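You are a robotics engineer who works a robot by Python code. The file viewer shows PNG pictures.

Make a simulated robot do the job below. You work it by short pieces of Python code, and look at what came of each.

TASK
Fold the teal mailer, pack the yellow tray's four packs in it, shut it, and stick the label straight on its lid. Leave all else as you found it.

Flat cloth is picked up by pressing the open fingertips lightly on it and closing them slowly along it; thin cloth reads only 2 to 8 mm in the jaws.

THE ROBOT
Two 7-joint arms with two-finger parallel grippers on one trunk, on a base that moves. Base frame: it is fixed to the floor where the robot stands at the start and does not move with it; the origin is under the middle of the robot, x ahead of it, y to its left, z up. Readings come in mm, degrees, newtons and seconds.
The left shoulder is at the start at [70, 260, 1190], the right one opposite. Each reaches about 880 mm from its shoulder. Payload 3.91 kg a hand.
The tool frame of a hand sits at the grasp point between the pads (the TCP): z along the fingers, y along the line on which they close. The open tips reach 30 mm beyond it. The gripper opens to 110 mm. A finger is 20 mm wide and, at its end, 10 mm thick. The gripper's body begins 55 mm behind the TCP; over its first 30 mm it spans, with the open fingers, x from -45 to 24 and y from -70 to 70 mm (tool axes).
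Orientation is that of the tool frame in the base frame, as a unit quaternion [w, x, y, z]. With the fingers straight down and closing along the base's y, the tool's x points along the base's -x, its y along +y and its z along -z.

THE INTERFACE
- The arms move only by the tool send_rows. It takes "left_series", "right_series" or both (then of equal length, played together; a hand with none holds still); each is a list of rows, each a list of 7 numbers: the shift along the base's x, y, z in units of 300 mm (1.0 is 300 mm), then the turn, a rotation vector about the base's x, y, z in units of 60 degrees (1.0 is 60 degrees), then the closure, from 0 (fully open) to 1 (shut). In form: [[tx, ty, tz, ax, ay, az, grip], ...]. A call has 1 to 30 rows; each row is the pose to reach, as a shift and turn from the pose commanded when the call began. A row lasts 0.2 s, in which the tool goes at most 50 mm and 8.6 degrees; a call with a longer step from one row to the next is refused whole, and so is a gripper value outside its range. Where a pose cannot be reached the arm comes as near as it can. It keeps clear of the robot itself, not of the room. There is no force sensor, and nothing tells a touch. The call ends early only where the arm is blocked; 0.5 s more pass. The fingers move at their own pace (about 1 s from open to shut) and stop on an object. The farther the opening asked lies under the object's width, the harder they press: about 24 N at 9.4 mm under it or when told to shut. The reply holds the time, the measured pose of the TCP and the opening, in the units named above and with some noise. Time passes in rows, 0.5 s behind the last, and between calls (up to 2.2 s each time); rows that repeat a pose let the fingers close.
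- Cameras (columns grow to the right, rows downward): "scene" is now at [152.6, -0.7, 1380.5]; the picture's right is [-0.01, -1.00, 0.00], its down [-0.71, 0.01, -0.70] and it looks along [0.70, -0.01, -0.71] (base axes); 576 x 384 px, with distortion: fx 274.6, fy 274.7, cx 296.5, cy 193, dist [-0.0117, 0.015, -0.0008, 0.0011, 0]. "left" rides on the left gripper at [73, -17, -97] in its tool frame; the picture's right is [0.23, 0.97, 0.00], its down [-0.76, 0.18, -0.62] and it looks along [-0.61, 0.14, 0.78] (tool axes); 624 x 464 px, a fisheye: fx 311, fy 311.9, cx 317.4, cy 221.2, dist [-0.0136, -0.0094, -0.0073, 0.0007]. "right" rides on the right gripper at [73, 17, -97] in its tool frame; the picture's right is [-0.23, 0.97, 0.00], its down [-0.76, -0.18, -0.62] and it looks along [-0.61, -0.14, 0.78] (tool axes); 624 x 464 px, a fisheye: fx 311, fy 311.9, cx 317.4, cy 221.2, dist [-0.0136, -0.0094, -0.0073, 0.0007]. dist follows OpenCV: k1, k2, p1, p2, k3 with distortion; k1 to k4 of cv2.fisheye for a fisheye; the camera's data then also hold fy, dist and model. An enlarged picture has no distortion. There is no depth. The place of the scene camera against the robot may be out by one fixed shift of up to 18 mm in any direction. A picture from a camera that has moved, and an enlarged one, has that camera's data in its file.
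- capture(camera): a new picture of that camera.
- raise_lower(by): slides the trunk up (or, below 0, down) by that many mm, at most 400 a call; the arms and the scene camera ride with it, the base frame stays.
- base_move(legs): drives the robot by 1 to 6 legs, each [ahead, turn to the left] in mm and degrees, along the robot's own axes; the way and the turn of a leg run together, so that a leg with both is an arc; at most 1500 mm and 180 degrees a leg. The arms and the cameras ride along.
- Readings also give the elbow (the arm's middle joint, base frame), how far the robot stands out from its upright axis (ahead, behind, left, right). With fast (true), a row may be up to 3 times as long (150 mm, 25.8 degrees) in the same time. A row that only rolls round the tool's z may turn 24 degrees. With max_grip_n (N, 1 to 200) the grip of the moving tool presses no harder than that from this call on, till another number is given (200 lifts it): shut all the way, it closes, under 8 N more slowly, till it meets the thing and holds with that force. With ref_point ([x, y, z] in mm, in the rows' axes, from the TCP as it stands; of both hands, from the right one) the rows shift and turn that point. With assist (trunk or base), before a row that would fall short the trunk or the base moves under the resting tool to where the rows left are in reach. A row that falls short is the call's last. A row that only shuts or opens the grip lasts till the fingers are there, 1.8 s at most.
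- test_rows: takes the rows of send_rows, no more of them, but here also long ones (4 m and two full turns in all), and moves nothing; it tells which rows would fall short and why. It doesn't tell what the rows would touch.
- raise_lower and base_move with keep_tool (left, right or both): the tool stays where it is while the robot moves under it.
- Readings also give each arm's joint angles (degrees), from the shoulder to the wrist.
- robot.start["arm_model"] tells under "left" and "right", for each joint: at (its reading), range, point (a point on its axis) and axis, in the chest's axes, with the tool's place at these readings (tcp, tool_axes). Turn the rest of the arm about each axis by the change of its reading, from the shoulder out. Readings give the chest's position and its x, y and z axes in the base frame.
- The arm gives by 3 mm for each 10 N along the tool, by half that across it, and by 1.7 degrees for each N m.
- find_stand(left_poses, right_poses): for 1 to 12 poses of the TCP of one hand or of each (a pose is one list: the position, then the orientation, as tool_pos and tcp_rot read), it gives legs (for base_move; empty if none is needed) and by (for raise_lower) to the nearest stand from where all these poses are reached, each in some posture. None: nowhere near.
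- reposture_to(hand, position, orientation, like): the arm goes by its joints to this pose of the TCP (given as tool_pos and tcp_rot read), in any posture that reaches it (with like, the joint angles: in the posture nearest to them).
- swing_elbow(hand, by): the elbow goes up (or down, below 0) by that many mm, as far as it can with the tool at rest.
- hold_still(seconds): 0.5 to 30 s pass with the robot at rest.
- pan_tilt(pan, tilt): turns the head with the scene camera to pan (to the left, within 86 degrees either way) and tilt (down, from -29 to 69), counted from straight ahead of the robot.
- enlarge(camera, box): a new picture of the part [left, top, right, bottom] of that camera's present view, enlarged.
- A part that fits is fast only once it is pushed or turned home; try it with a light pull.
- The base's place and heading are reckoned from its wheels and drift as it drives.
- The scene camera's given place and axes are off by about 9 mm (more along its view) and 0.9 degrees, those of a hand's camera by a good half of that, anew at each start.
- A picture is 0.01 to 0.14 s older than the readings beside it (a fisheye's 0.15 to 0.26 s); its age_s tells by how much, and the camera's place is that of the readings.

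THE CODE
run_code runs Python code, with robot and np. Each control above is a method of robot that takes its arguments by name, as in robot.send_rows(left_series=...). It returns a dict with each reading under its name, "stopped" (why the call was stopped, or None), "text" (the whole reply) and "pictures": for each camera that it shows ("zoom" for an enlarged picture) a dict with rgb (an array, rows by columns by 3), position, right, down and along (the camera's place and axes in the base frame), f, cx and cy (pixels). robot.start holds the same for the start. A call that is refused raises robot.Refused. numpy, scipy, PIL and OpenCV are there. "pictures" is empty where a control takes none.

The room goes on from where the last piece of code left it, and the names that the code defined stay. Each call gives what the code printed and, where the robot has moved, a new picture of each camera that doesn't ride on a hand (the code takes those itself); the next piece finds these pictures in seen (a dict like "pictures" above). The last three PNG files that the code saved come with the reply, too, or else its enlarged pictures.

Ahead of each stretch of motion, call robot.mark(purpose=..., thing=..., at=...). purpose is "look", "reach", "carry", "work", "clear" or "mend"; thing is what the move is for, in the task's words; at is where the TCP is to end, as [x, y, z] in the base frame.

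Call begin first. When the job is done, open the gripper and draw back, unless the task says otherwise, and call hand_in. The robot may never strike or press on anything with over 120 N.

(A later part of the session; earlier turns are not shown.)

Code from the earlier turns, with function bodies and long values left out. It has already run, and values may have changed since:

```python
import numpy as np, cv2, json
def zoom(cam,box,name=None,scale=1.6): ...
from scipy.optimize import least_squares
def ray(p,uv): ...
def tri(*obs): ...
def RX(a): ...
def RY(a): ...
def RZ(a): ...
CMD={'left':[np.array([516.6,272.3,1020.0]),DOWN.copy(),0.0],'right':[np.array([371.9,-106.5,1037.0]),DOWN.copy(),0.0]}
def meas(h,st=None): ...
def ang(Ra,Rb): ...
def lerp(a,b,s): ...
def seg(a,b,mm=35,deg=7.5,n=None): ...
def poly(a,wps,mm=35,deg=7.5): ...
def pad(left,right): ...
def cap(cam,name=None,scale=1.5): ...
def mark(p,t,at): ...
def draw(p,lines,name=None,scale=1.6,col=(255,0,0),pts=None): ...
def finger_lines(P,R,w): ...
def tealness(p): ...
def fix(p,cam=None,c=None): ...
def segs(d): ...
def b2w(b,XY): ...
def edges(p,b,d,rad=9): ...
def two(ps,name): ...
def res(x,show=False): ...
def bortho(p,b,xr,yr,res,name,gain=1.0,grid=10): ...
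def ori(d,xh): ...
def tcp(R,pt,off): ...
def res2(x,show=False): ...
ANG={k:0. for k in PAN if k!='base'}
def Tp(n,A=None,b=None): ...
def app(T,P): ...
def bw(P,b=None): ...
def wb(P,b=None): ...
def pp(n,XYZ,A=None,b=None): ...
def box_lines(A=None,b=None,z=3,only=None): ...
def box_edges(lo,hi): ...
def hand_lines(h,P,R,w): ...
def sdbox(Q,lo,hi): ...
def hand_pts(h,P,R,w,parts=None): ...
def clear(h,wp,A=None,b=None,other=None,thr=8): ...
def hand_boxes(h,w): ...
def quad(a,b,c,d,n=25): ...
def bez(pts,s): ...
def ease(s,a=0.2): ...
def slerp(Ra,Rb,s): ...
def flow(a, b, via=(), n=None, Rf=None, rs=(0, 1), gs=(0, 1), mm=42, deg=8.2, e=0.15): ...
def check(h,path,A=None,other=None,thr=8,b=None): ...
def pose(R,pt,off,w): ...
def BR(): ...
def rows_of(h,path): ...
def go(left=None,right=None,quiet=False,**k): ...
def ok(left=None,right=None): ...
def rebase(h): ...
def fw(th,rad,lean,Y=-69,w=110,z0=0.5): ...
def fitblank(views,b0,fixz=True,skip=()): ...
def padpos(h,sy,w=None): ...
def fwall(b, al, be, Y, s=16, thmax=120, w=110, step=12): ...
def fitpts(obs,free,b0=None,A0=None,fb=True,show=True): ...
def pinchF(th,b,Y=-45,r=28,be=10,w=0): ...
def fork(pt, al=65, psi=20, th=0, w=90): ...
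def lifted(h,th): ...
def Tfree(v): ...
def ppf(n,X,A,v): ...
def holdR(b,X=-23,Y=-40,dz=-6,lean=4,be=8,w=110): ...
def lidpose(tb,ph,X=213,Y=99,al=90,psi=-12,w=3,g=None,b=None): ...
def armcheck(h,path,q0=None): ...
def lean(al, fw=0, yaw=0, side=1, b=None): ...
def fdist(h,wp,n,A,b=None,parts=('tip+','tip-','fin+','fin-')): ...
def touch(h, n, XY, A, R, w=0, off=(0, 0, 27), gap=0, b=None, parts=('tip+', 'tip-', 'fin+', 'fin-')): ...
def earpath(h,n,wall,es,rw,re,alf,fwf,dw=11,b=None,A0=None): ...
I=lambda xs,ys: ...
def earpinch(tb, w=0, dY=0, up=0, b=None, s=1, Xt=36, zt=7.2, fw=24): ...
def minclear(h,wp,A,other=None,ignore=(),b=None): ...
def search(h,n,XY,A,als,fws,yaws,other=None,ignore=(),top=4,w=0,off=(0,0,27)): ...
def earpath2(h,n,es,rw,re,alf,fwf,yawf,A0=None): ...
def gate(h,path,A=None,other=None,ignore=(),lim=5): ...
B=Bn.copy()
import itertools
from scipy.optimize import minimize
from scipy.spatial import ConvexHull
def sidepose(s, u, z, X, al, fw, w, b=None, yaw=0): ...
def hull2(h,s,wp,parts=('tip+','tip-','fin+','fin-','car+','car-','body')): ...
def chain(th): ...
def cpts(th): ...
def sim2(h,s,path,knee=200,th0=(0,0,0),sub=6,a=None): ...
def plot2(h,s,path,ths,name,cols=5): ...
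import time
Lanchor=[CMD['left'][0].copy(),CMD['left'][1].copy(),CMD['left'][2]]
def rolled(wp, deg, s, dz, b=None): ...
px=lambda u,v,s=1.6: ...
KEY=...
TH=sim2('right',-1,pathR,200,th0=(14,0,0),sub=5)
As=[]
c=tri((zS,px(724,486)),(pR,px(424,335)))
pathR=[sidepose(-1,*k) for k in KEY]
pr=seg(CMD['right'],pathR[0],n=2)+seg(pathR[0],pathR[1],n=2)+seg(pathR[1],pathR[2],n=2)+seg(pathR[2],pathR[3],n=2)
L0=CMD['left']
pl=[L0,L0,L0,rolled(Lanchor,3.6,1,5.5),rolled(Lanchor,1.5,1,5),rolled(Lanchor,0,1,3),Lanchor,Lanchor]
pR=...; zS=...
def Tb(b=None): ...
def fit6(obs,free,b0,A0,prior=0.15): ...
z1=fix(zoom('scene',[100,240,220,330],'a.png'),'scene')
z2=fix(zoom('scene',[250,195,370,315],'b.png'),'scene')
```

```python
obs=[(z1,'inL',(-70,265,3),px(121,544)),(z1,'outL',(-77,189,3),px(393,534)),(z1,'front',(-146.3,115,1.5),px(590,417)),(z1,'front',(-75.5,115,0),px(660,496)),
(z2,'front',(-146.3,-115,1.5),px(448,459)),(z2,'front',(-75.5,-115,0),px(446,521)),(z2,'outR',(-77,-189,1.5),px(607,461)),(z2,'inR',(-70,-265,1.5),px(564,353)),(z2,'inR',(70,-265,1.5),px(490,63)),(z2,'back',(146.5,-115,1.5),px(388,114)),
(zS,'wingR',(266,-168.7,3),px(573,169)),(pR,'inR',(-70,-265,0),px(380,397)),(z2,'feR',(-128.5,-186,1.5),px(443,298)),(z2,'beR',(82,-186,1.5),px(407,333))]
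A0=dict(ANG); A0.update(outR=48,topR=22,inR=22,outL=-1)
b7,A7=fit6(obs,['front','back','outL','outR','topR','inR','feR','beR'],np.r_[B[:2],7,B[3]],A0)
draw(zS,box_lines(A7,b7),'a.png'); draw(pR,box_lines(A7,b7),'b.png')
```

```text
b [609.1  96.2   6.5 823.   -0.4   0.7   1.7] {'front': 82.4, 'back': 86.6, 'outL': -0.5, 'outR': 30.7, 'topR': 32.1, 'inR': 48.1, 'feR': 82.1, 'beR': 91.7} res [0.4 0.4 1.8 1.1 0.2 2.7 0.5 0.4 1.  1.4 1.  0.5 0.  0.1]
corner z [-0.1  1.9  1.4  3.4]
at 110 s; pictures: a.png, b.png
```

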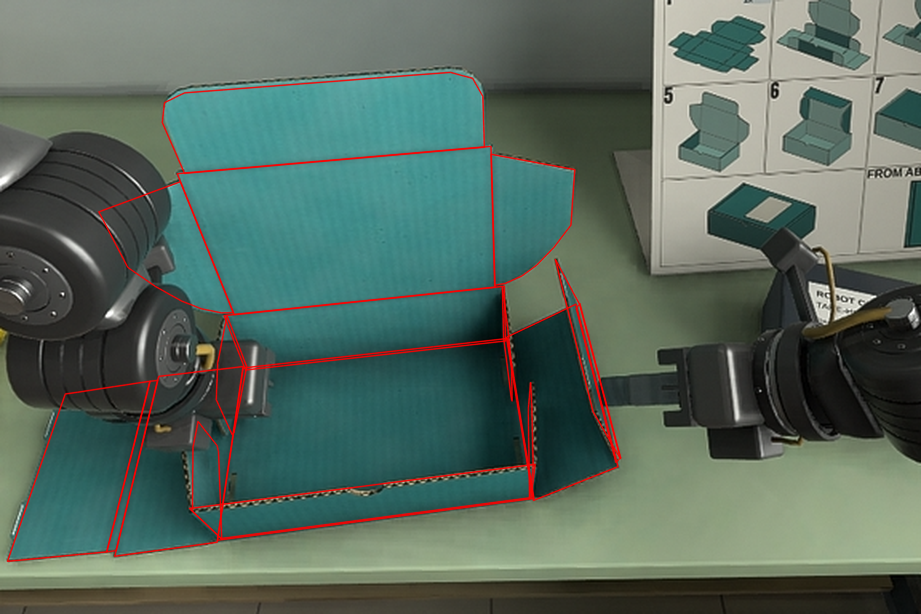

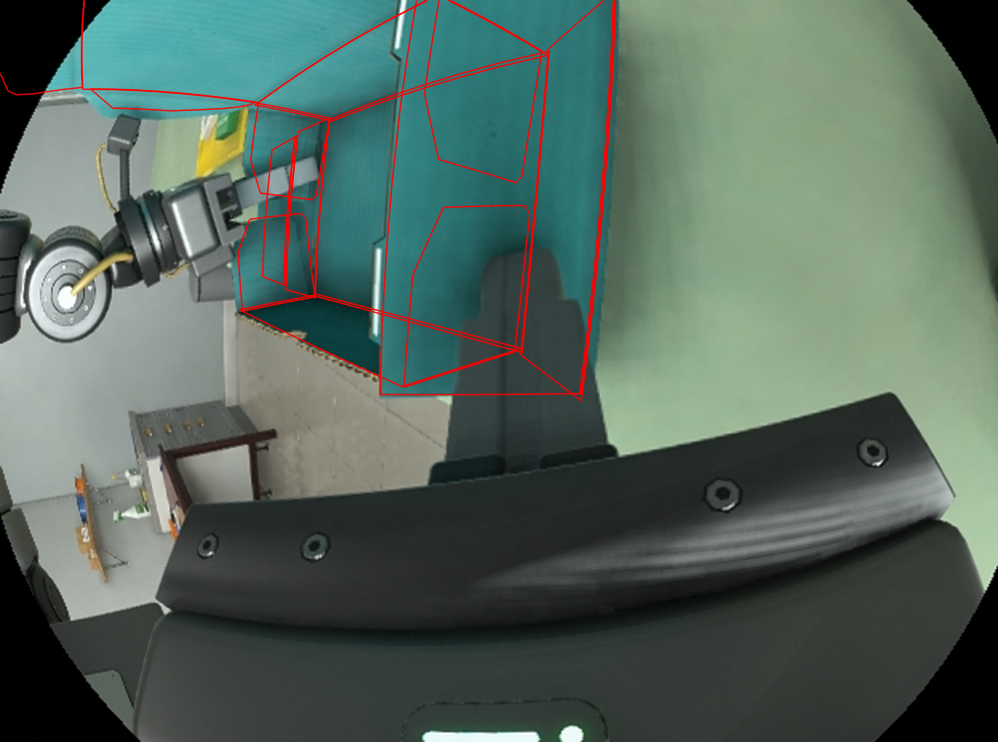

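```python
Bold=B.copy(); pathOld=[sidepose(-1,*k) for k in KEY]
def fing2(h,s,wp,b=None):
    P,R,g=wp; w=110*(1-g); hb=hand_boxes(h,w); T=np.linalg.inv(Tb(b)); out={}
    for k in ('tip+','tip-','fin+','fin-','car+','car-','body'):
        lo,hi=hb[k]; C=np.array(list(itertools.product(*zip(lo,hi))))@R.T+P
        Q=C@T[:3,:3].T+T[:3,3]; Q=np.c_[s*Q[:,1],Q[:,2]]; H=ConvexHull(Q); out[k]=(H.equations,Q,Q[H.vertices])
    return out
SS=np.r_[np.linspace(0,72,145),np.linspace(72,78.5,14)[1:],np.linspace(78.5,150,144)[1:]]
def cp(th,S=SS):
    a=np.radians(np.cumsum(th)); L=np.c_[np.clip(S,0,72),np.clip(S-72,0,6.5),np.clip(S-78.5,0,99)]
    return np.array([117,1.5])+L@np.c_[np.cos(a),np.sin(a)]
def sim3(h,s,path,th0,mu=0.5,ko=1.0,b=None,mm=2.0,tmax=None,a=None):
    th=np.array(th0,float); tmax=np.maximum(th,0) if tmax is None else np.array(tmax,float); K=np.array([ko,1,1.])/30; out=[]; prev=path[0] if a is None else a; Hp=fing2(h,s,prev,b); con=[]; KC=6
    for wp in path:
        n=int(max(1,np.ceil(max(np.linalg.norm(wp[0]-prev[0]),abs(wp[2]-prev[2])*55,ang(wp[1],prev[1]))/mm)))
        for j in range(n):
            H=fing2(h,s,lerp(prev,wp,(j+1)/n),b); Q0=cp(th)
            act=[k for k,(eq,_,_) in H.items() if (Q0@eq[:,:2].T+eq[:,2]).max(1).min()<12]
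            fr=[]
            for k,si,N,t in con:
                x0=cp(th,np.array([si]))[0]; i=np.argmin(np.linalg.norm(Hp[k][1]-x0,axis=1)); fr.append((si,x0+H[k][1][i]-Hp[k][1][i],N,t))
            t0=th.copy()
            def E(t):
                Q=cp(t); e=(K*((t-0.55*tmax)**2/2+6*np.sqrt((t-t0)**2+0.02))).sum()
                for k in act:
                    eq=H[k][0]; d=(Q@eq[:,:2].T+eq[:,2]).max(1).min()-1.5
                    if d<0: e+=KC*d*d/2
                for si,x,N,tt in fr: e+=mu*N*np.sqrt(((cp(t,np.array([si]))[0]-x)@tt)**2+0.02)
                return e+3*max(0,t[0]-91)**2
            th=minimize(E,th+0.01,method='Nelder-Mead',options=dict(xatol=0.02,fatol=1e-3,maxfev=220,initial_simplex=np.r_[[th],th+np.eye(3)*1.0])).x
            tmax=np.maximum(tmax,th); Q=cp(th); con=[]
            for k in act:
                eq=H[k][0]; D=Q@eq[:,:2].T+eq[:,2]; d=D.max(1); i=d.argmin()
                if d[i]<1.5:
                    tt=Q[min(i+1,len(Q)-1)]-Q[max(i-1,0)]
                    if i==len(Q)-1: nn=eq[D[i].argmax(),:2]; tt=np.array([-nn[1],nn[0]])
                    con.append((k,SS[i],KC*(1.5-d[i]),tt/np.linalg.norm(tt)))
            Hp=H
        prev=wp; out.append(th.copy())
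    return np.array(out)
t=time.time()
for mu,ko in((0.05,1),(0.5,1),(1.0,1),(0.5,2),(0.05,2)):
    print(mu,ko,sim3('right',-1,pathOld[:4],(10,4,4),mu,ko,b=Bold).round().tolist())
print(time.time()-t)
B=np.r_[b7[:4]]; ANG.update({k:A7[k] for k in ('front','back','feR','beR','outR','topR','inR')}); ANG['beL']=84
R=CMD['right'][1]; print(wb(meas('right')[0]+R@np.array([0,-5,30.])))
```

```text
0.05 1 [[12.0, 5.0, 4.0], [21.0, 8.0, 7.0], [31.0, 12.0, 10.0], [49.0, 14.0, 12.0]]
0.5 1 [[12.0, 5.0, 4.0], [15.0, 14.0, 13.0], [27.0, 15.0, 14.0], [47.0, 17.0, 15.0]]
1.0 1 [[12.0, 5.0, 4.0], [14.0, 14.0, 13.0], [21.0, 23.0, 21.0], [36.0, 35.0, 29.0]]
0.5 2 [[10.0, 6.0, 6.0], [11.0, 17.0, 15.0], [19.0, 26.0, 23.0], [30.0, 41.0, 33.0]]
0.05 2 [[10.0, 6.0, 6.0], [11.0, 17.0, 15.0], [21.0, 24.0, 21.0], [37.0, 35.0, 27.0]]
11.360375881195068
[ -35.6 -171.5   78.3]
at 110 s; pictures: none, as the robot has not moved
```

```python
tail=[(79,93,12,43,28,55),(70,78,13,27,26,51),(72,58,13,13,24,44),(80,38,12,4,22,35),(91,25,12,0,22,24)]
start=(171.5,78,-35,42,31,0)
cands={'A':[start,(146,86,-15,48,30,15),(124,96,0,53,30,41),(102,100,8,52,29,57)]+tail[:2],
'B':[start,(166,60,-28,45,31,0),(150,56,-15,48,30,0),(133,60,-5,52,30,0),(126,80,3,55,30,26),(110,96,8,55,30,50),(94,98,10,50,29,57)]+tail[:2],
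'C':[start,(156,72,-22,48,31,0),(138,74,-8,54,30,14),(122,86,2,57,30,38),(102,98,8,53,29,56)]+tail[:2]}
for nm,K in cands.items():
    p=[sidepose(-1,*k) for k in K]
    for mu,ko in((1.0,1.1),(0.5,2),(0.05,2.4)):
        T_=sim3('right',-1,p,(31,39,36),mu,ko,mm=2.5); print(nm,mu,ko,[(int(t[0]),int(t[1]+t[2])) for t in T_])
```

```text
A 1.0 1.1 [(36, 75), (52, 82), (69, 72), (80, 69), (91, 77), (91, 99)]
A 0.5 2 [(31, 82), (42, 93), (35, 134), (29, 147), (31, 148), (30, 147)]
A 0.05 2.4 [(30, 83), (29, 104), (20, 126), (16, 141), (16, 147), (16, 147)]
B 1.0 1.1 [(36, 75), (26, 113), (29, 154), (36, 154), (26, 143), (28, 147), (33, 151), (36, 150), (37, 149)]
B 0.5 2 [(31, 82), (22, 114), (22, 143), (23, 146), (16, 139), (18, 142), (19, 145), (22, 147), (22, 146)]
B 0.05 2.4 [(30, 83), (25, 113), (13, 137), (14, 144), (14, 139), (16, 142), (16, 145), (16, 147), (16, 147)]
C 1.0 1.1 [(36, 75), (38, 107), (37, 148), (32, 156), (32, 153), (38, 150), (39, 150)]
C 0.5 2 [(31, 82), (33, 107), (30, 139), (24, 147), (23, 147), (23, 147), (23, 146)]
C 0.05 2.4 [(30, 83), (27, 109), (18, 133), (15, 143), (15, 144), (15, 147), (16, 147)]
at 110 s; pictures: none, as the robot has not moved
```

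```python
K1=[start,(196,58,-26,42,28,0),(208,32,-14,42,24,0),(203,17,-8,42,22,0)]
K2=[(180,18,-2,44,22,0),(164,36,4,47,24,0),(146,50,8,50,26,0),(130,58,10,53,28,0),(125,76,10,56,29,20),(116,92,10,56,29,42),(99,98,11,52,29,56)]+tail
p=[sidepose(-1,*k) for k in K1+K2]
for i,(mu,ko) in enumerate(((1.0,1.1),(0.5,2),(0.05,2.4))):
    T_=sim3('right',-1,p,(31,39,36),mu,ko,mm=2.5); print(mu,ko,[(int(t[0]),int(t[1]+t[2])) for t in T_])
    plot2('right',-1,p[1:],T_[1:],'abc'[i]+'.png')
    if i==1: TH=T_
As=[]
for th in TH:
    A=dict(ANG); A.update(feR=88,outR=th[0],topR=th[1],inR=th[2]); As.append(A)
check('right',p,As,Lanchor,thr=20)
```

```text
1.0 1.1 [(36, 75), (20, 65), (20, 50), (18, 53), (25, 60), (45, 50), (66, 48), (82, 47), (86, 46), (85, 46), (91, 49), (91, 77), (91, 99), (91, 125), (88, 148), (88, 165)]
0.5 2 [(31, 82), (21, 62), (20, 53), (20, 52), (25, 60), (44, 53), (66, 51), (82, 50), (86, 50), (84, 51), (85, 65), (85, 85), (88, 101), (88, 126), (87, 148), (88, 165)]
0.05 2.4 [(30, 83), (23, 58), (20, 53), (20, 52), (25, 60), (44, 54), (66, 52), (82, 51), (86, 50), (83, 54), (72, 86), (85, 85), (88, 102), (87, 126), (86, 149), (88, 165)]
right near: {'house/stand': (-15.7, 3), 'body/stand': (-12.7, 2), 'tip+/outR': (-0.5, 14), 'fin+/topR': (-0.5, 15), 'fin+/outR': (-0.5, 15), 'tip-/outR': (-0.2, 8), 'tip-/inR': (-0.1, 10), 'tip-/topR': (0.1, 8), 'body/inR': (0.2, 4), 'fin+/feR': (1.0, 15), 'tip+/feR': (1.6, 15), 'tip+/table': (3.9, 3), 'tip+/topR': (4.3, 13), 'tip+/beR': (5.0, 12), 'tip+/inR': (5.2, 0), 'fin+/beR': (5.6, 15), 'fin+/inR': (6.0, 15), 'fin-/inR': (6.8, 4), 'neck/stand': (7.3, 3), 'fin-/topR': (7.6, 4), 'body/table': (9.5, 4), 'tip-/table': (10.2, 3), 'fin-/outR': (11.1, 5), 'body/topR': (11.3, 15), 'cam/wingR': (11.7, 12), 'body/outR': (12.0, 15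), 'tip-/feR': (12.7, 7), 'tip-/beR': (12.7, 7), 'wrist/stand': (13.6, 4), 'body/feR': (14.2, 15), 'fin-/beR': (15.4, 15), 'car+/outR': (17.5, 15), 'car+/topR': (17.5, 15), 'tip-/base': (18.3, 15), 'car+/inR': (18.3, 15), 'cam/lid': (18.5, 14), 'tip+/base': (18.5, 15), 'fin-/feR': (19.9, 15)}
at 110 s; pictures: a.png, b.png, c.png
```

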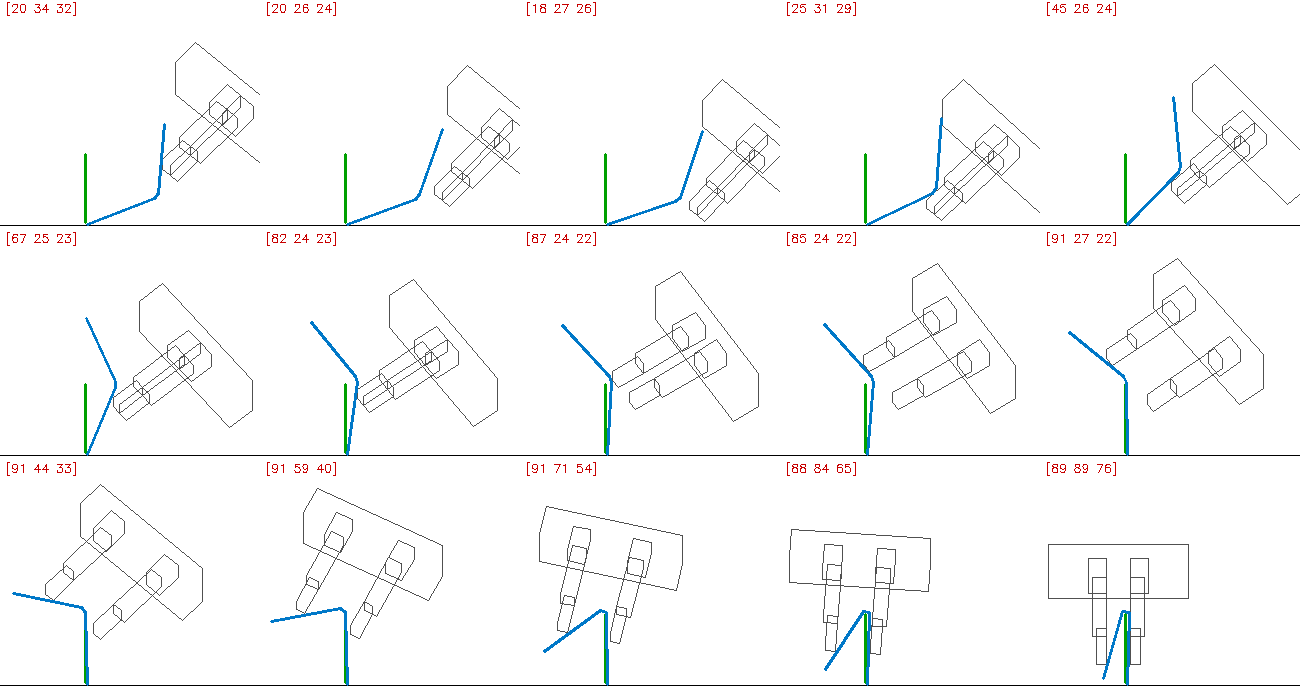

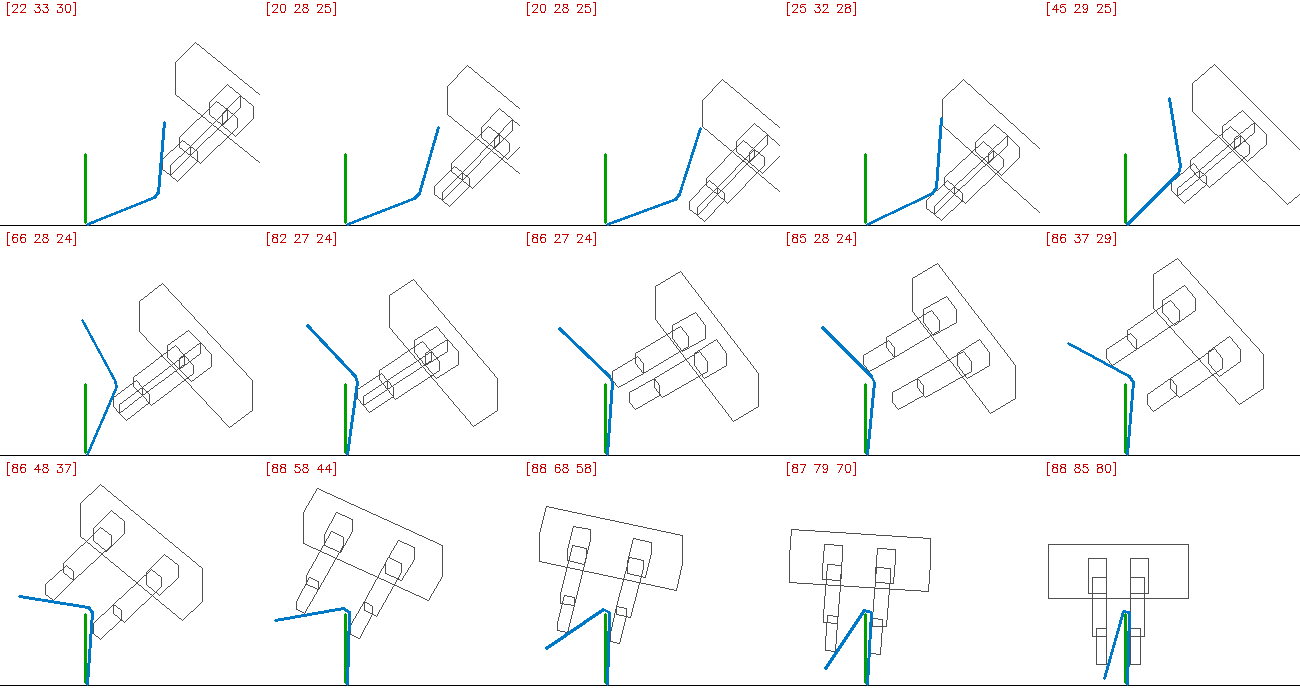

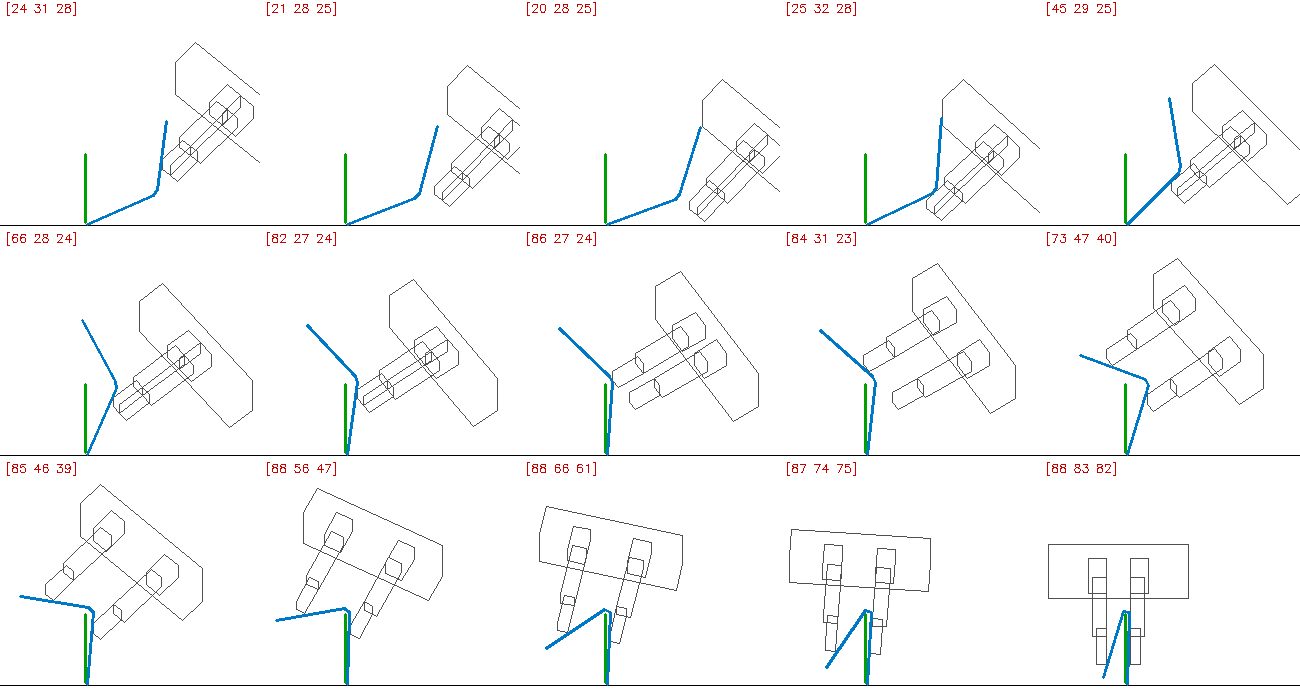

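```python
Af=dict(ANG); Af.update(outR=20,topR=28,inR=25)
for X in(-55,-45,-35):
    for fw in(24,30):
        for yaw in(0,-6,-12):
            c=clear('right',sidepose(-1,205,20,X,44,fw,0,yaw=yaw),Af,thr=40)
            print(X,fw,yaw,min([v for k,v in c.items() if 'stand' in k]+[40]),c.get('tip+/table'),c.get('body/table'),c.get('body/inR'))
```

```text
-55 24 0 -11.4 6.4 10.0 25.2
-55 24 -6 -3.6 6.4 10.0 24.3
-55 24 -12 9.0 6.4 10.0 23.5
-55 30 0 -8.9 6.0 5.3 26.9
-55 30 -6 1.2 6.0 5.3 26.1
-55 30 -12 13.9 6.0 5.3 25.4
-45 24 0 -14.3 6.4 10.0 22.3
-45 24 -6 -9.7 6.4 10.0 20.7
-45 24 -12 0.5 6.4 10.0 19.2
-45 30 0 -13.4 6.0 5.3 23.3
-45 30 -6 -5.5 6.0 5.3 21.7
-45 30 -12 5.3 6.0 5.3 20.2
-35 24 0 -15.6 6.4 10.0 19.4
-35 24 -6 -12.9 6.4 10.0 17.0
-35 24 -12 -7.1 6.4 10.0 14.9
-35 30 0 -15.2 6.0 5.3 19.7
-35 30 -6 -11.6 6.0 5.3 17.4
-35 30 -12 -2.0 6.0 5.3 15.3
at 110 s; pictures: none, as the robot has not moved
```

```python
Ag=dict(ANG); Ag.update(outR=27,topR=27,inR=25)
res=[]
for X,al,fw,yaw in itertools.product((-58,-48),(30,36,42,48),(18,26,34),(-8,-15,-22,-30)):
    c=clear('right',sidepose(-1,203,18,X,al,fw,0,yaw=yaw),Af,thr=40); c2=clear('right',sidepose(-1,178,19,X,al+2,fw,0,yaw=yaw),Ag,thr=40)
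    st=min([v for k,v in c.items() if 'stand' in k]+[40]); tb=min([v for k,v in c.items() if 'table' in k and k[:3] not in('tip','fin')]+[40]); bi=min([v for k,v in c2.items() if 'inR' in k and k[:3] not in('tip','fin','car')]+[40])
    res.append((min(st-6,tb,bi+4),X,al,fw,yaw,st,tb,bi,c.get('tip+/table')))
res.sort(reverse=True)
for r in res[:10]: print(r)
```

```text
(27.9, -58, 30, 34, -30, 40, 39.3, 23.9, 6.2)
(25.2, -58, 30, 34, -22, 40, 28.3, 21.2, 6.2)
(24.3, -58, 36, 34, -30, 40, 24.3, 25.3, 5.1)
(22.8, -58, 30, 34, -15, 38.5, 22.8, 19.0, 6.2)
(20.8, -58, 30, 34, -8, 26.8, 22.8, 16.9, 6.2)
(18.8, -48, 36, 34, -30, 40, 18.8, 15.4, 5.1)
(18.8, -58, 36, 26, -30, 39.5, 29.1, 14.8, 5.7)
(18.1, -48, 30, 34, -30, 40, 28.3, 14.1, 6.2)
(17.3, -58, 30, 26, -30, 40, 39.4, 13.3, 6.9)
(15.9, -58, 36, 26, -22, 34.7, 20.5, 11.9, 5.7)
at 110 s; pictures: none, as the robot has not moved
```

```python
def SP(s,k,b=None): return sidepose(s,*k[:6],b=b,yaw=k[6] if len(k)>6 else 0)
K1=[(192,62,-44,38,32,0,-9),(206,36,-50,34,32,0,-13),(204,15.8,-52,32,32,0,-14)]
p=poly(CMD['right'],[SP(-1,k) for k in K1],mm=36)
check('right',p,Af,Lanchor,thr=22); armcheck('right',p)
if ok(None,p) and gate('right',p,Af,Lanchor,ignore=('inR','table','topR','outR'),lim=9):
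    mark('work','fold up the right side wall of the teal mailer',p[-1][0])
    go(right=p)
    z2=fix(zoom('scene',[250,195,370,315]),'scene'); draw(z2,box_lines(Af),'a.png')
    pR=fix(cap('right'),'right'); draw(pR,box_lines(Af),'b.png')
    z1=fix(zoom('scene',[100,240,220,330]),'scene'); draw(z1,box_lines(Af),'c.png')
```

```text
right near: {'tip-/inR': (-6.2, 0), 'fin-/inR': (-5.2, 0), 'tip+/inR': (-2.6, 0), 'tip+/table': (3.8, 2), 'fin+/inR': (6.7, 0), 'tip-/table': (8.3, 2), 'tip-/topR': (9.4, 1), 'body/inR': (13.5, 2), 'tip-/outR': (15.1, 1), 'fin-/topR': (17.0, 2), 'body/stand': (18.0, 1), 'tip+/topR': (18.1, 1), 'body/table': (19.4, 2)}
right arm lowest (934, 2, array([ 468., -219.,  992.])) {} q end [  80.   43. -119.  135.  -16.  -53.  -40.]
every row is in reach
left P [618.7 215.9 854.6] err [1.  0.8 4.8] rot err [-0.1 -0.   0.1] w 2.5 q [99, 28, -124, 125, -62, -32, 4]
right P [ 566.6 -129.1  855.6] err [0.8 1.6 0.5] rot err [ 0.1 -0.3 -0.2] w 0.0 q [80, 43, -119, 136, -16, -54, -40]
chest [143.0, 1.9, 1187.7] t 110.6
at 111 s; pictures: scene, a.png, b.png, c.png
```

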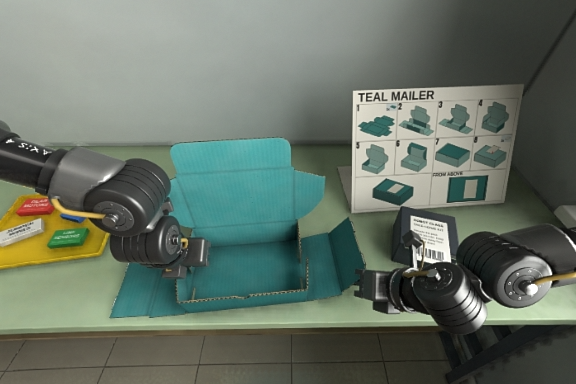

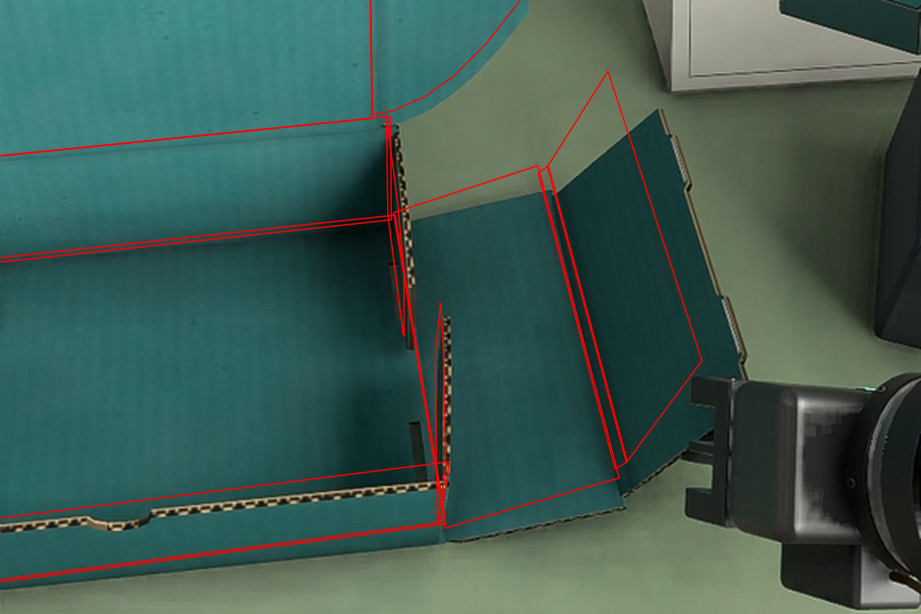

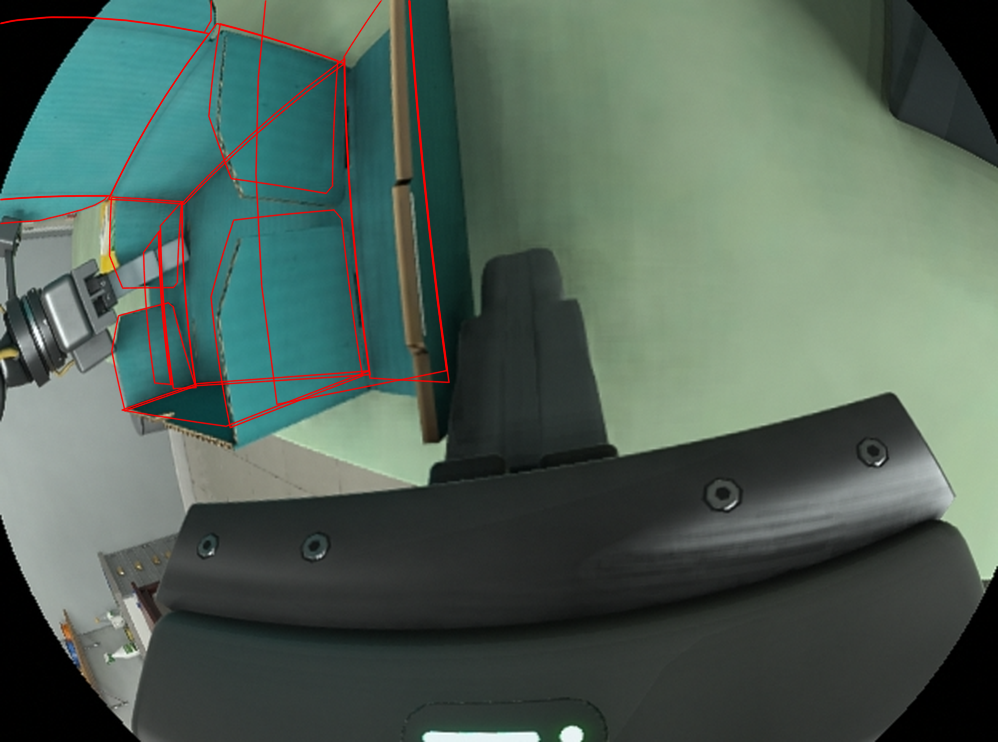

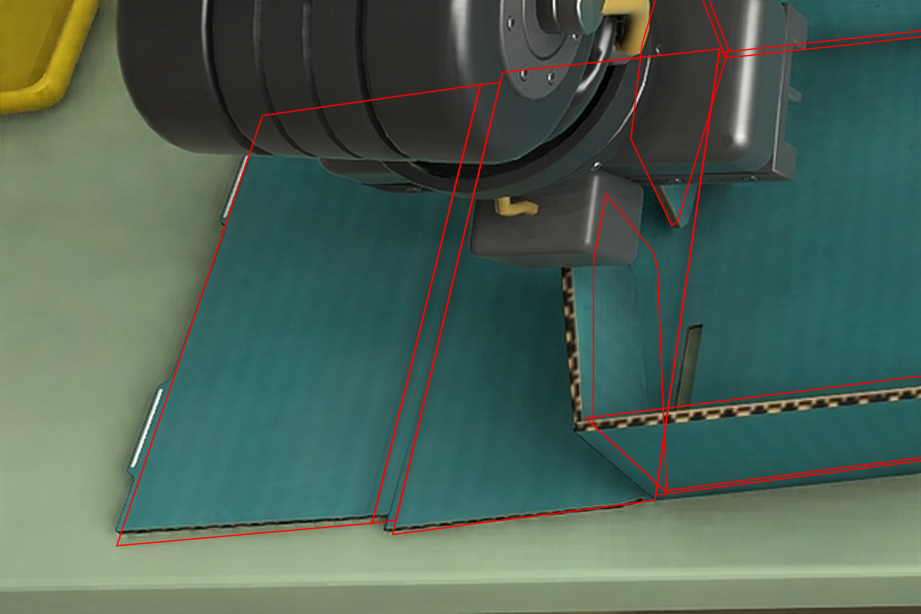

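```python
obs=[(z1,'inL',(-70,265,3),px(118,530)),(z1,'outL',(-77,189,3),px(386,529)),(z1,'front',(-146.3,115,1.5),px(580,427)),(z1,'front',(-75.5,115,0),px(658,499)),
(z2,'front',(-146.3,-115,1.5),px(441,485)),(z2,'front',(-75.5,-115,0),px(439,543)),(z2,'outR',(-77,-189,3),px(625,507)),(z2,'outR',(77,-189,3),px(549,191)),(z2,'inR',(70,-265,3),px(659,110)),(z2,'back',(146.5,-115,1.5),px(398,125)),
(pR,'inR',(-70,-265,1.5),px(431,442)),(z2,'feR',(-128.5,-186,1.5),px(447,318)),(z2,'beR',(82,-186,1.5),px(409,347))]
A0=dict(ANG); A0.update(outR=12,topR=20,inR=20,outL=0)
b7,A7=fit6(obs,['front','back','outL','outR','topR','inR','feR','beR'],B,A0)
draw(z2,box_lines(A7,b7),'a.png'); draw(pR,box_lines(A7,b7),'b.png')
print(wb(pp('outR',(-50,-189,0),A7,b7),b7[:4]), wb(pp('inR',(-50,-195.5,0),A7,b7),b7[:4]), wb(meas('right')[0]+CMD['right'][1]@np.array([0,-5,30.]),b7[:4]))
```

```text
b [606.1  95.5   4.8 823.   -0.1   0.1   0.3] {'front': 81.6, 'back': 86.9, 'outL': -0.4, 'outR': 12.3, 'topR': 22.7, 'inR': 23.5, 'feR': 82.0, 'beR': 92.1} res [0.1 0.7 1.3 0.6 2.  1.  0.7 1.  0.9 0.5 0.5 0.4 0.5]
corner z [-0.   0.2  0.3  0.5]
[ -50.  -187.7   15.9] [ -50.  -193.9   20.4] [ -42.  -203.4   16.3]
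at 111 s; pictures: a.png, b.png
```

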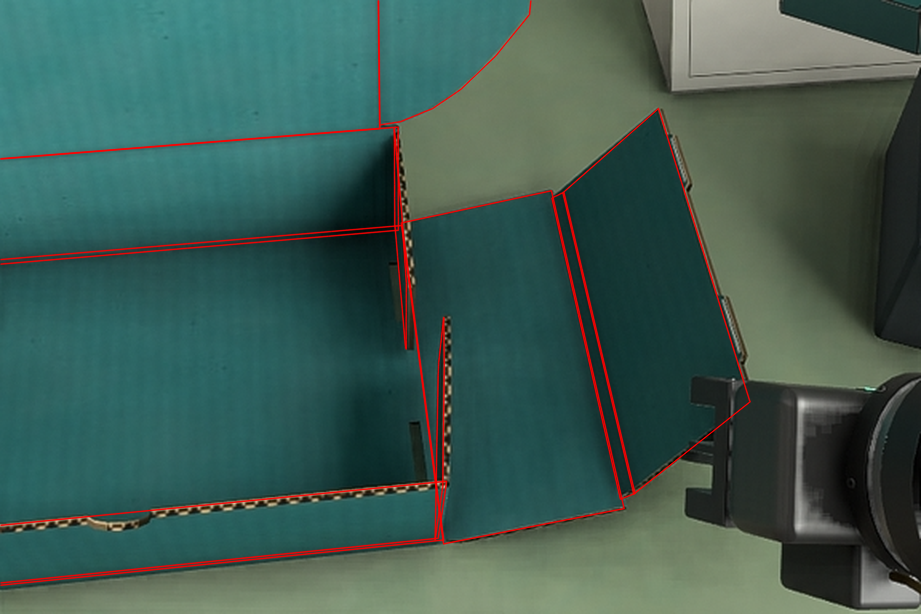

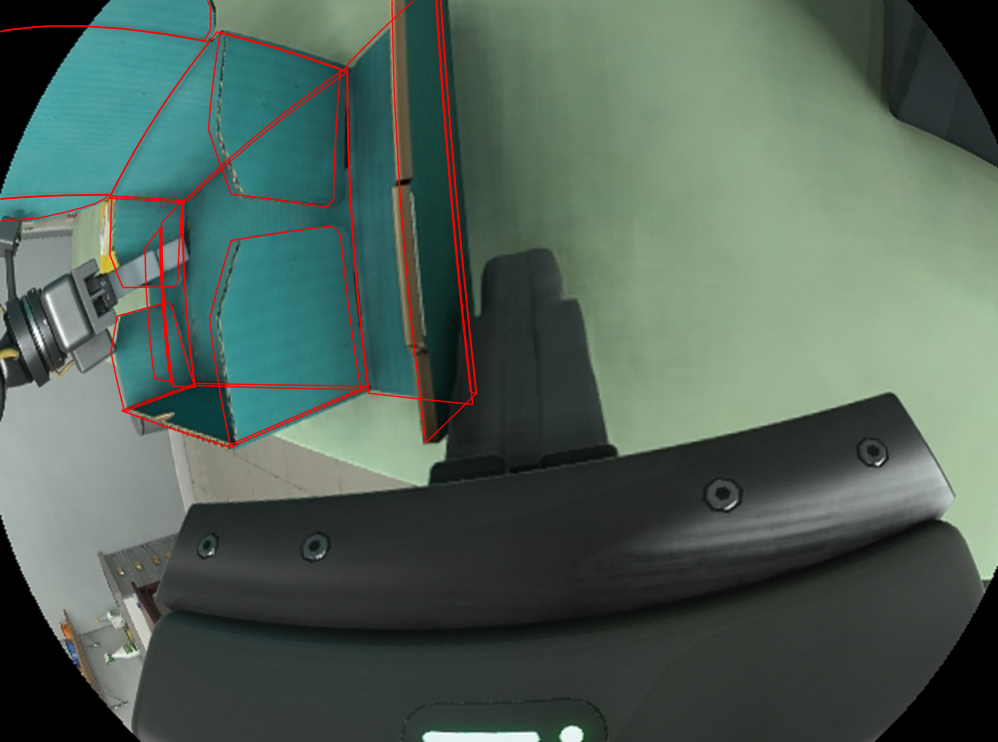

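```python
B=np.r_[b7[:4]]; ANG.update({k:A7[k] for k in ('front','back','feR','beR','outR','topR','inR')})
K2=[(192,15.8,-42,33,31,0,-12),(180,16.5,-42,35,30,0,-12),(168,34,-37,41,29,0,-9),(150,49,-26,47,28,0,-5),(131,58,-12,53,28,0,0)]
wps=[SP(-1,k) for k in K2]
T_=sim3('right',-1,wps[2:]+[SP(-1,k) for k in [(125,76,-3,56,29,20),(116,92,2,56,29,42),(99,98,4,52,29,56)]],(42,23,23),0.7,1.5,tmax=(42,40,40)); print(T_.round().tolist())
As=[dict(ANG,outR=22),dict(ANG,outR=27)]+[dict(ANG,outR=t[0],topR=t[1],inR=t[2]) for t in T_[:3]]
check('right',wps,As,Lanchor,thr=18)
pr=[CMD['right'],wps[0],wps[1]]+seg(wps[1],wps[2],n=2)+seg(wps[2],wps[3],n=2)+seg(wps[3],wps[4],n=2)
pl=[rolled(Lanchor,2.2,1,0.5),rolled(Lanchor,3.2,1,0.8),rolled(Lanchor,3.2,1,0.8),rolled(Lanchor,1.6,1,0.3),Lanchor]
if ok(pl,pr) and gate('right',wps,As,Lanchor,ignore=('inR','table','topR','outR','body/inR','car-/inR'),lim=7):
    mark('work','fold up the right side wall of the teal mailer',pr[-1][0])
    go(pl,pr)
    ANG.update(As[-1])
    z2=fix(zoom('scene',[250,195,370,315]),'scene'); draw(z2,box_lines(),'a.png')
    pR=fix(cap('right'),'right'); draw(pR,box_lines(),'b.png')
    z1=fix(zoom('scene',[100,240,220,330]),'scene'); draw(z1,box_lines(),'c.png')
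```

```text
[[42.0, 32.0, 30.0], [63.0, 26.0, 26.0], [81.0, 25.0, 25.0], [86.0, 24.0, 24.0], [85.0, 25.0, 24.0], [89.0, 30.0, 25.0]]
right near: {'body/inR': (-1.8, 1), 'fin-/topR': (-1.4, 1), 'fin-/inR': (-1.4, 1), 'tip-/outR': (-0.1, 4), 'tip-/topR': (0.2, 2), 'tip-/inR': (0.6, 1), 'tip-/feR': (1.7, 4), 'fin-/outR': (3.3, 1), 'tip+/table': (3.6, 0), 'tip+/outR': (7.0, 4), 'car-/inR': (7.2, 0), 'tip+/feR': (7.7, 4), 'tip-/table': (8.3, 0), 'tip+/topR': (10.0, 2), 'tip+/inR': (10.3, 1), 'fin+/inR': (12.2, 1), 'fin+/topR': (12.2, 1), 'fin+/outR': (14.6, 1), 'body/table': (17.0, 1)}
every row is in reach
TOO NEAR right {'tip-/feR': (1.7, 4)}
at 111 s; pictures: scene
```

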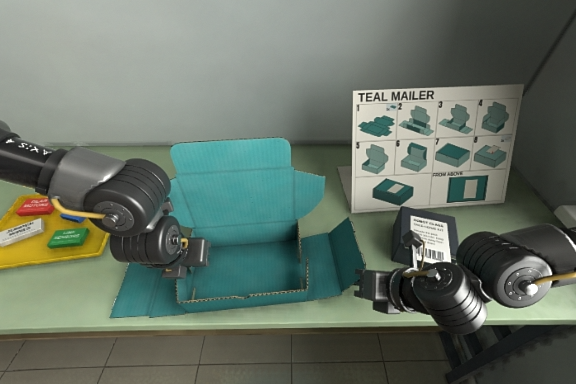

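```python
K2=[(192,16,-42,34,31,0,-12),(181,17,-42,38,29,0,-11),(168,34,-37,43,29,0,-8),(150,49,-26,48,28,0,-5),(131,58,-12,53,28,0,0)]
wps=[SP(-1,k) for k in K2]
check('right',wps,As,Lanchor,thr=16)
pr=[CMD['right'],wps[0],wps[1]]+seg(wps[1],wps[2],n=2)+seg(wps[2],wps[3],n=2)+seg(wps[3],wps[4],n=2)
if ok(pl,pr) and gate('right',wps,As,Lanchor,ignore=('inR','table','topR','outR','body/inR','car-/inR','feR'),lim=7):
    mark('work','fold up the right side wall of the teal mailer',pr[-1][0])
    go(pl,pr)
    ANG.update(As[-1])
    z2=fix(zoom('scene',[250,195,370,315]),'scene'); draw(z2,box_lines(),'a.png')
    pR=fix(cap('right'),'right'); draw(pR,box_lines(),'b.png')
    z1=fix(zoom('scene',[100,240,220,330]),'scene'); draw(z1,box_lines(),'c.png')
```

```text
right near: {'body/inR': (-2.5, 1), 'tip-/outR': (-0.1, 4), 'tip-/topR': (0.5, 2), 'fin-/topR': (1.3, 1), 'fin-/inR': (1.4, 1), 'tip-/feR': (1.7, 4), 'tip-/inR': (2.0, 1), 'tip+/table': (3.7, 0), 'fin-/outR': (6.1, 1), 'tip+/outR': (7.0, 4), 'tip+/feR': (7.7, 4), 'car-/inR': (8.4, 0), 'tip-/table': (8.5, 0), 'tip+/topR': (10.2, 2), 'tip+/inR': (11.9, 1), 'body/table': (13.4, 1), 'fin+/topR': (14.7, 1), 'fin+/inR': (14.7, 1)}
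every row is in reach
left P [620.1 218.5 854.5] err [2.4 3.4 4.7] rot err [0.1 0.1 1.1] w 3.0 q [98, 28, -124, 125, -63, -32, 4]
right P [598.1 -63.2 891. ] err [-2.7  0.2  0.6] rot err [-0.2  0.2  0. ] w 0.0 q [79, 42, -112, 120, -8, -11, -52]
chest [143.1, 1.4, 1190.3] t 112.7
at 113 s; pictures: scene, a.png, b.png, c.png
```

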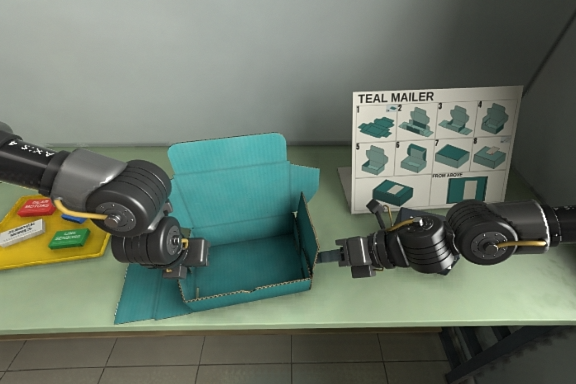

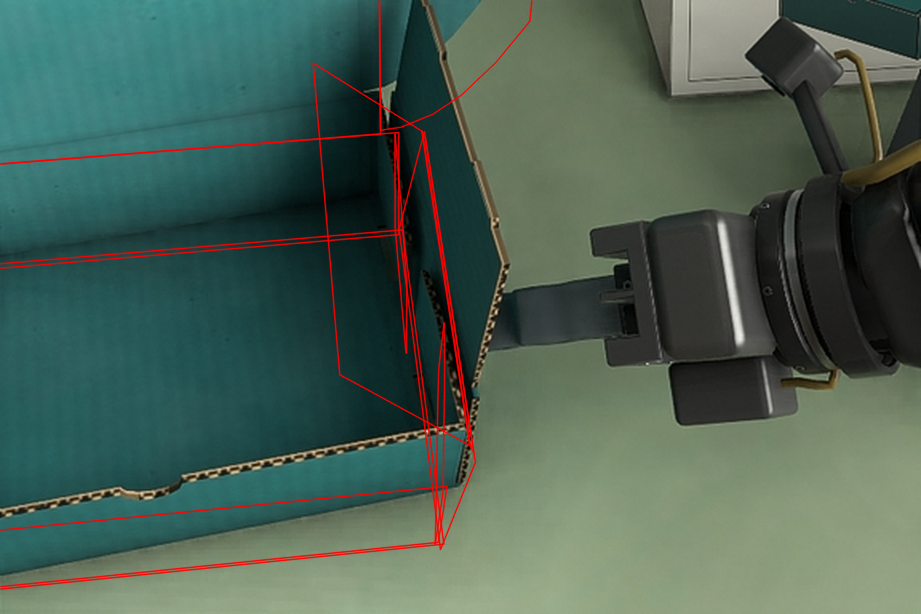

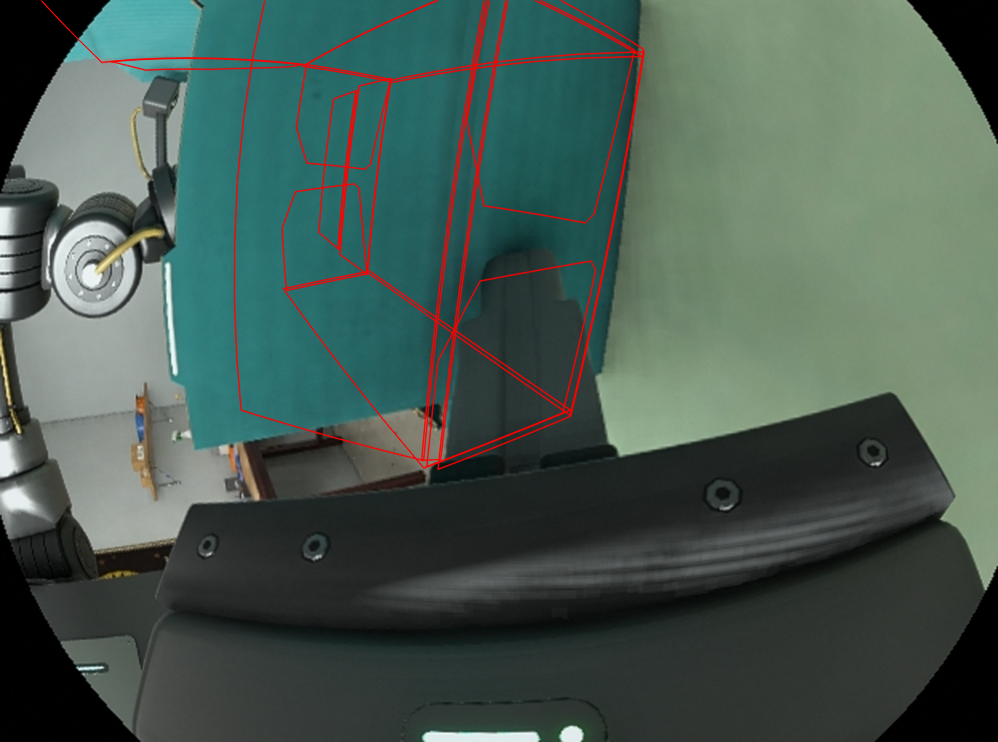

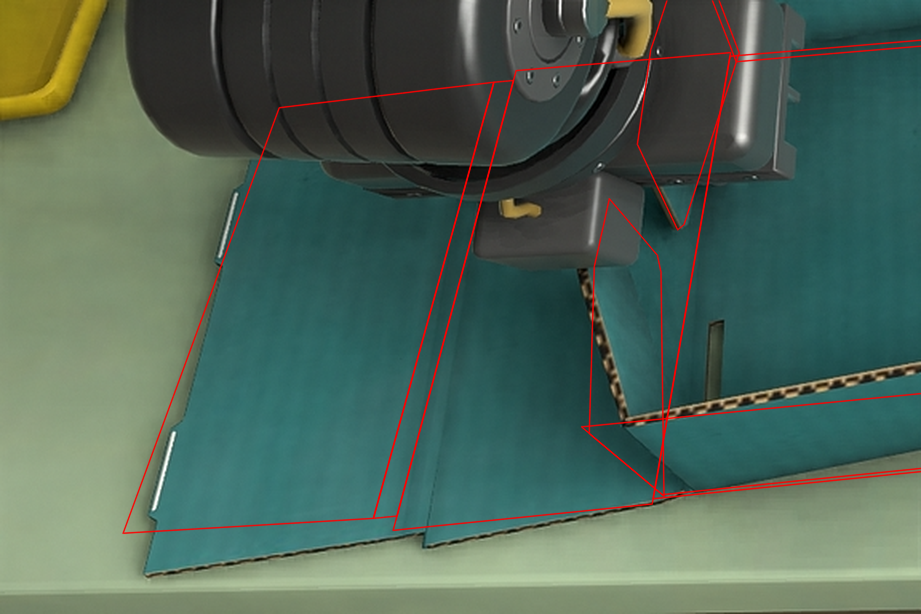

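```python
zS=fix(zoom('scene',[200,120,380,300],'a.png'),'scene')
pL=fix(cap('left','b.png',1.6),'left')
z3=fix(zoom('scene',[270,175,340,245],'c.png'),'scene')
```

```text
at 113 s; pictures: a.png, b.png, c.png
```

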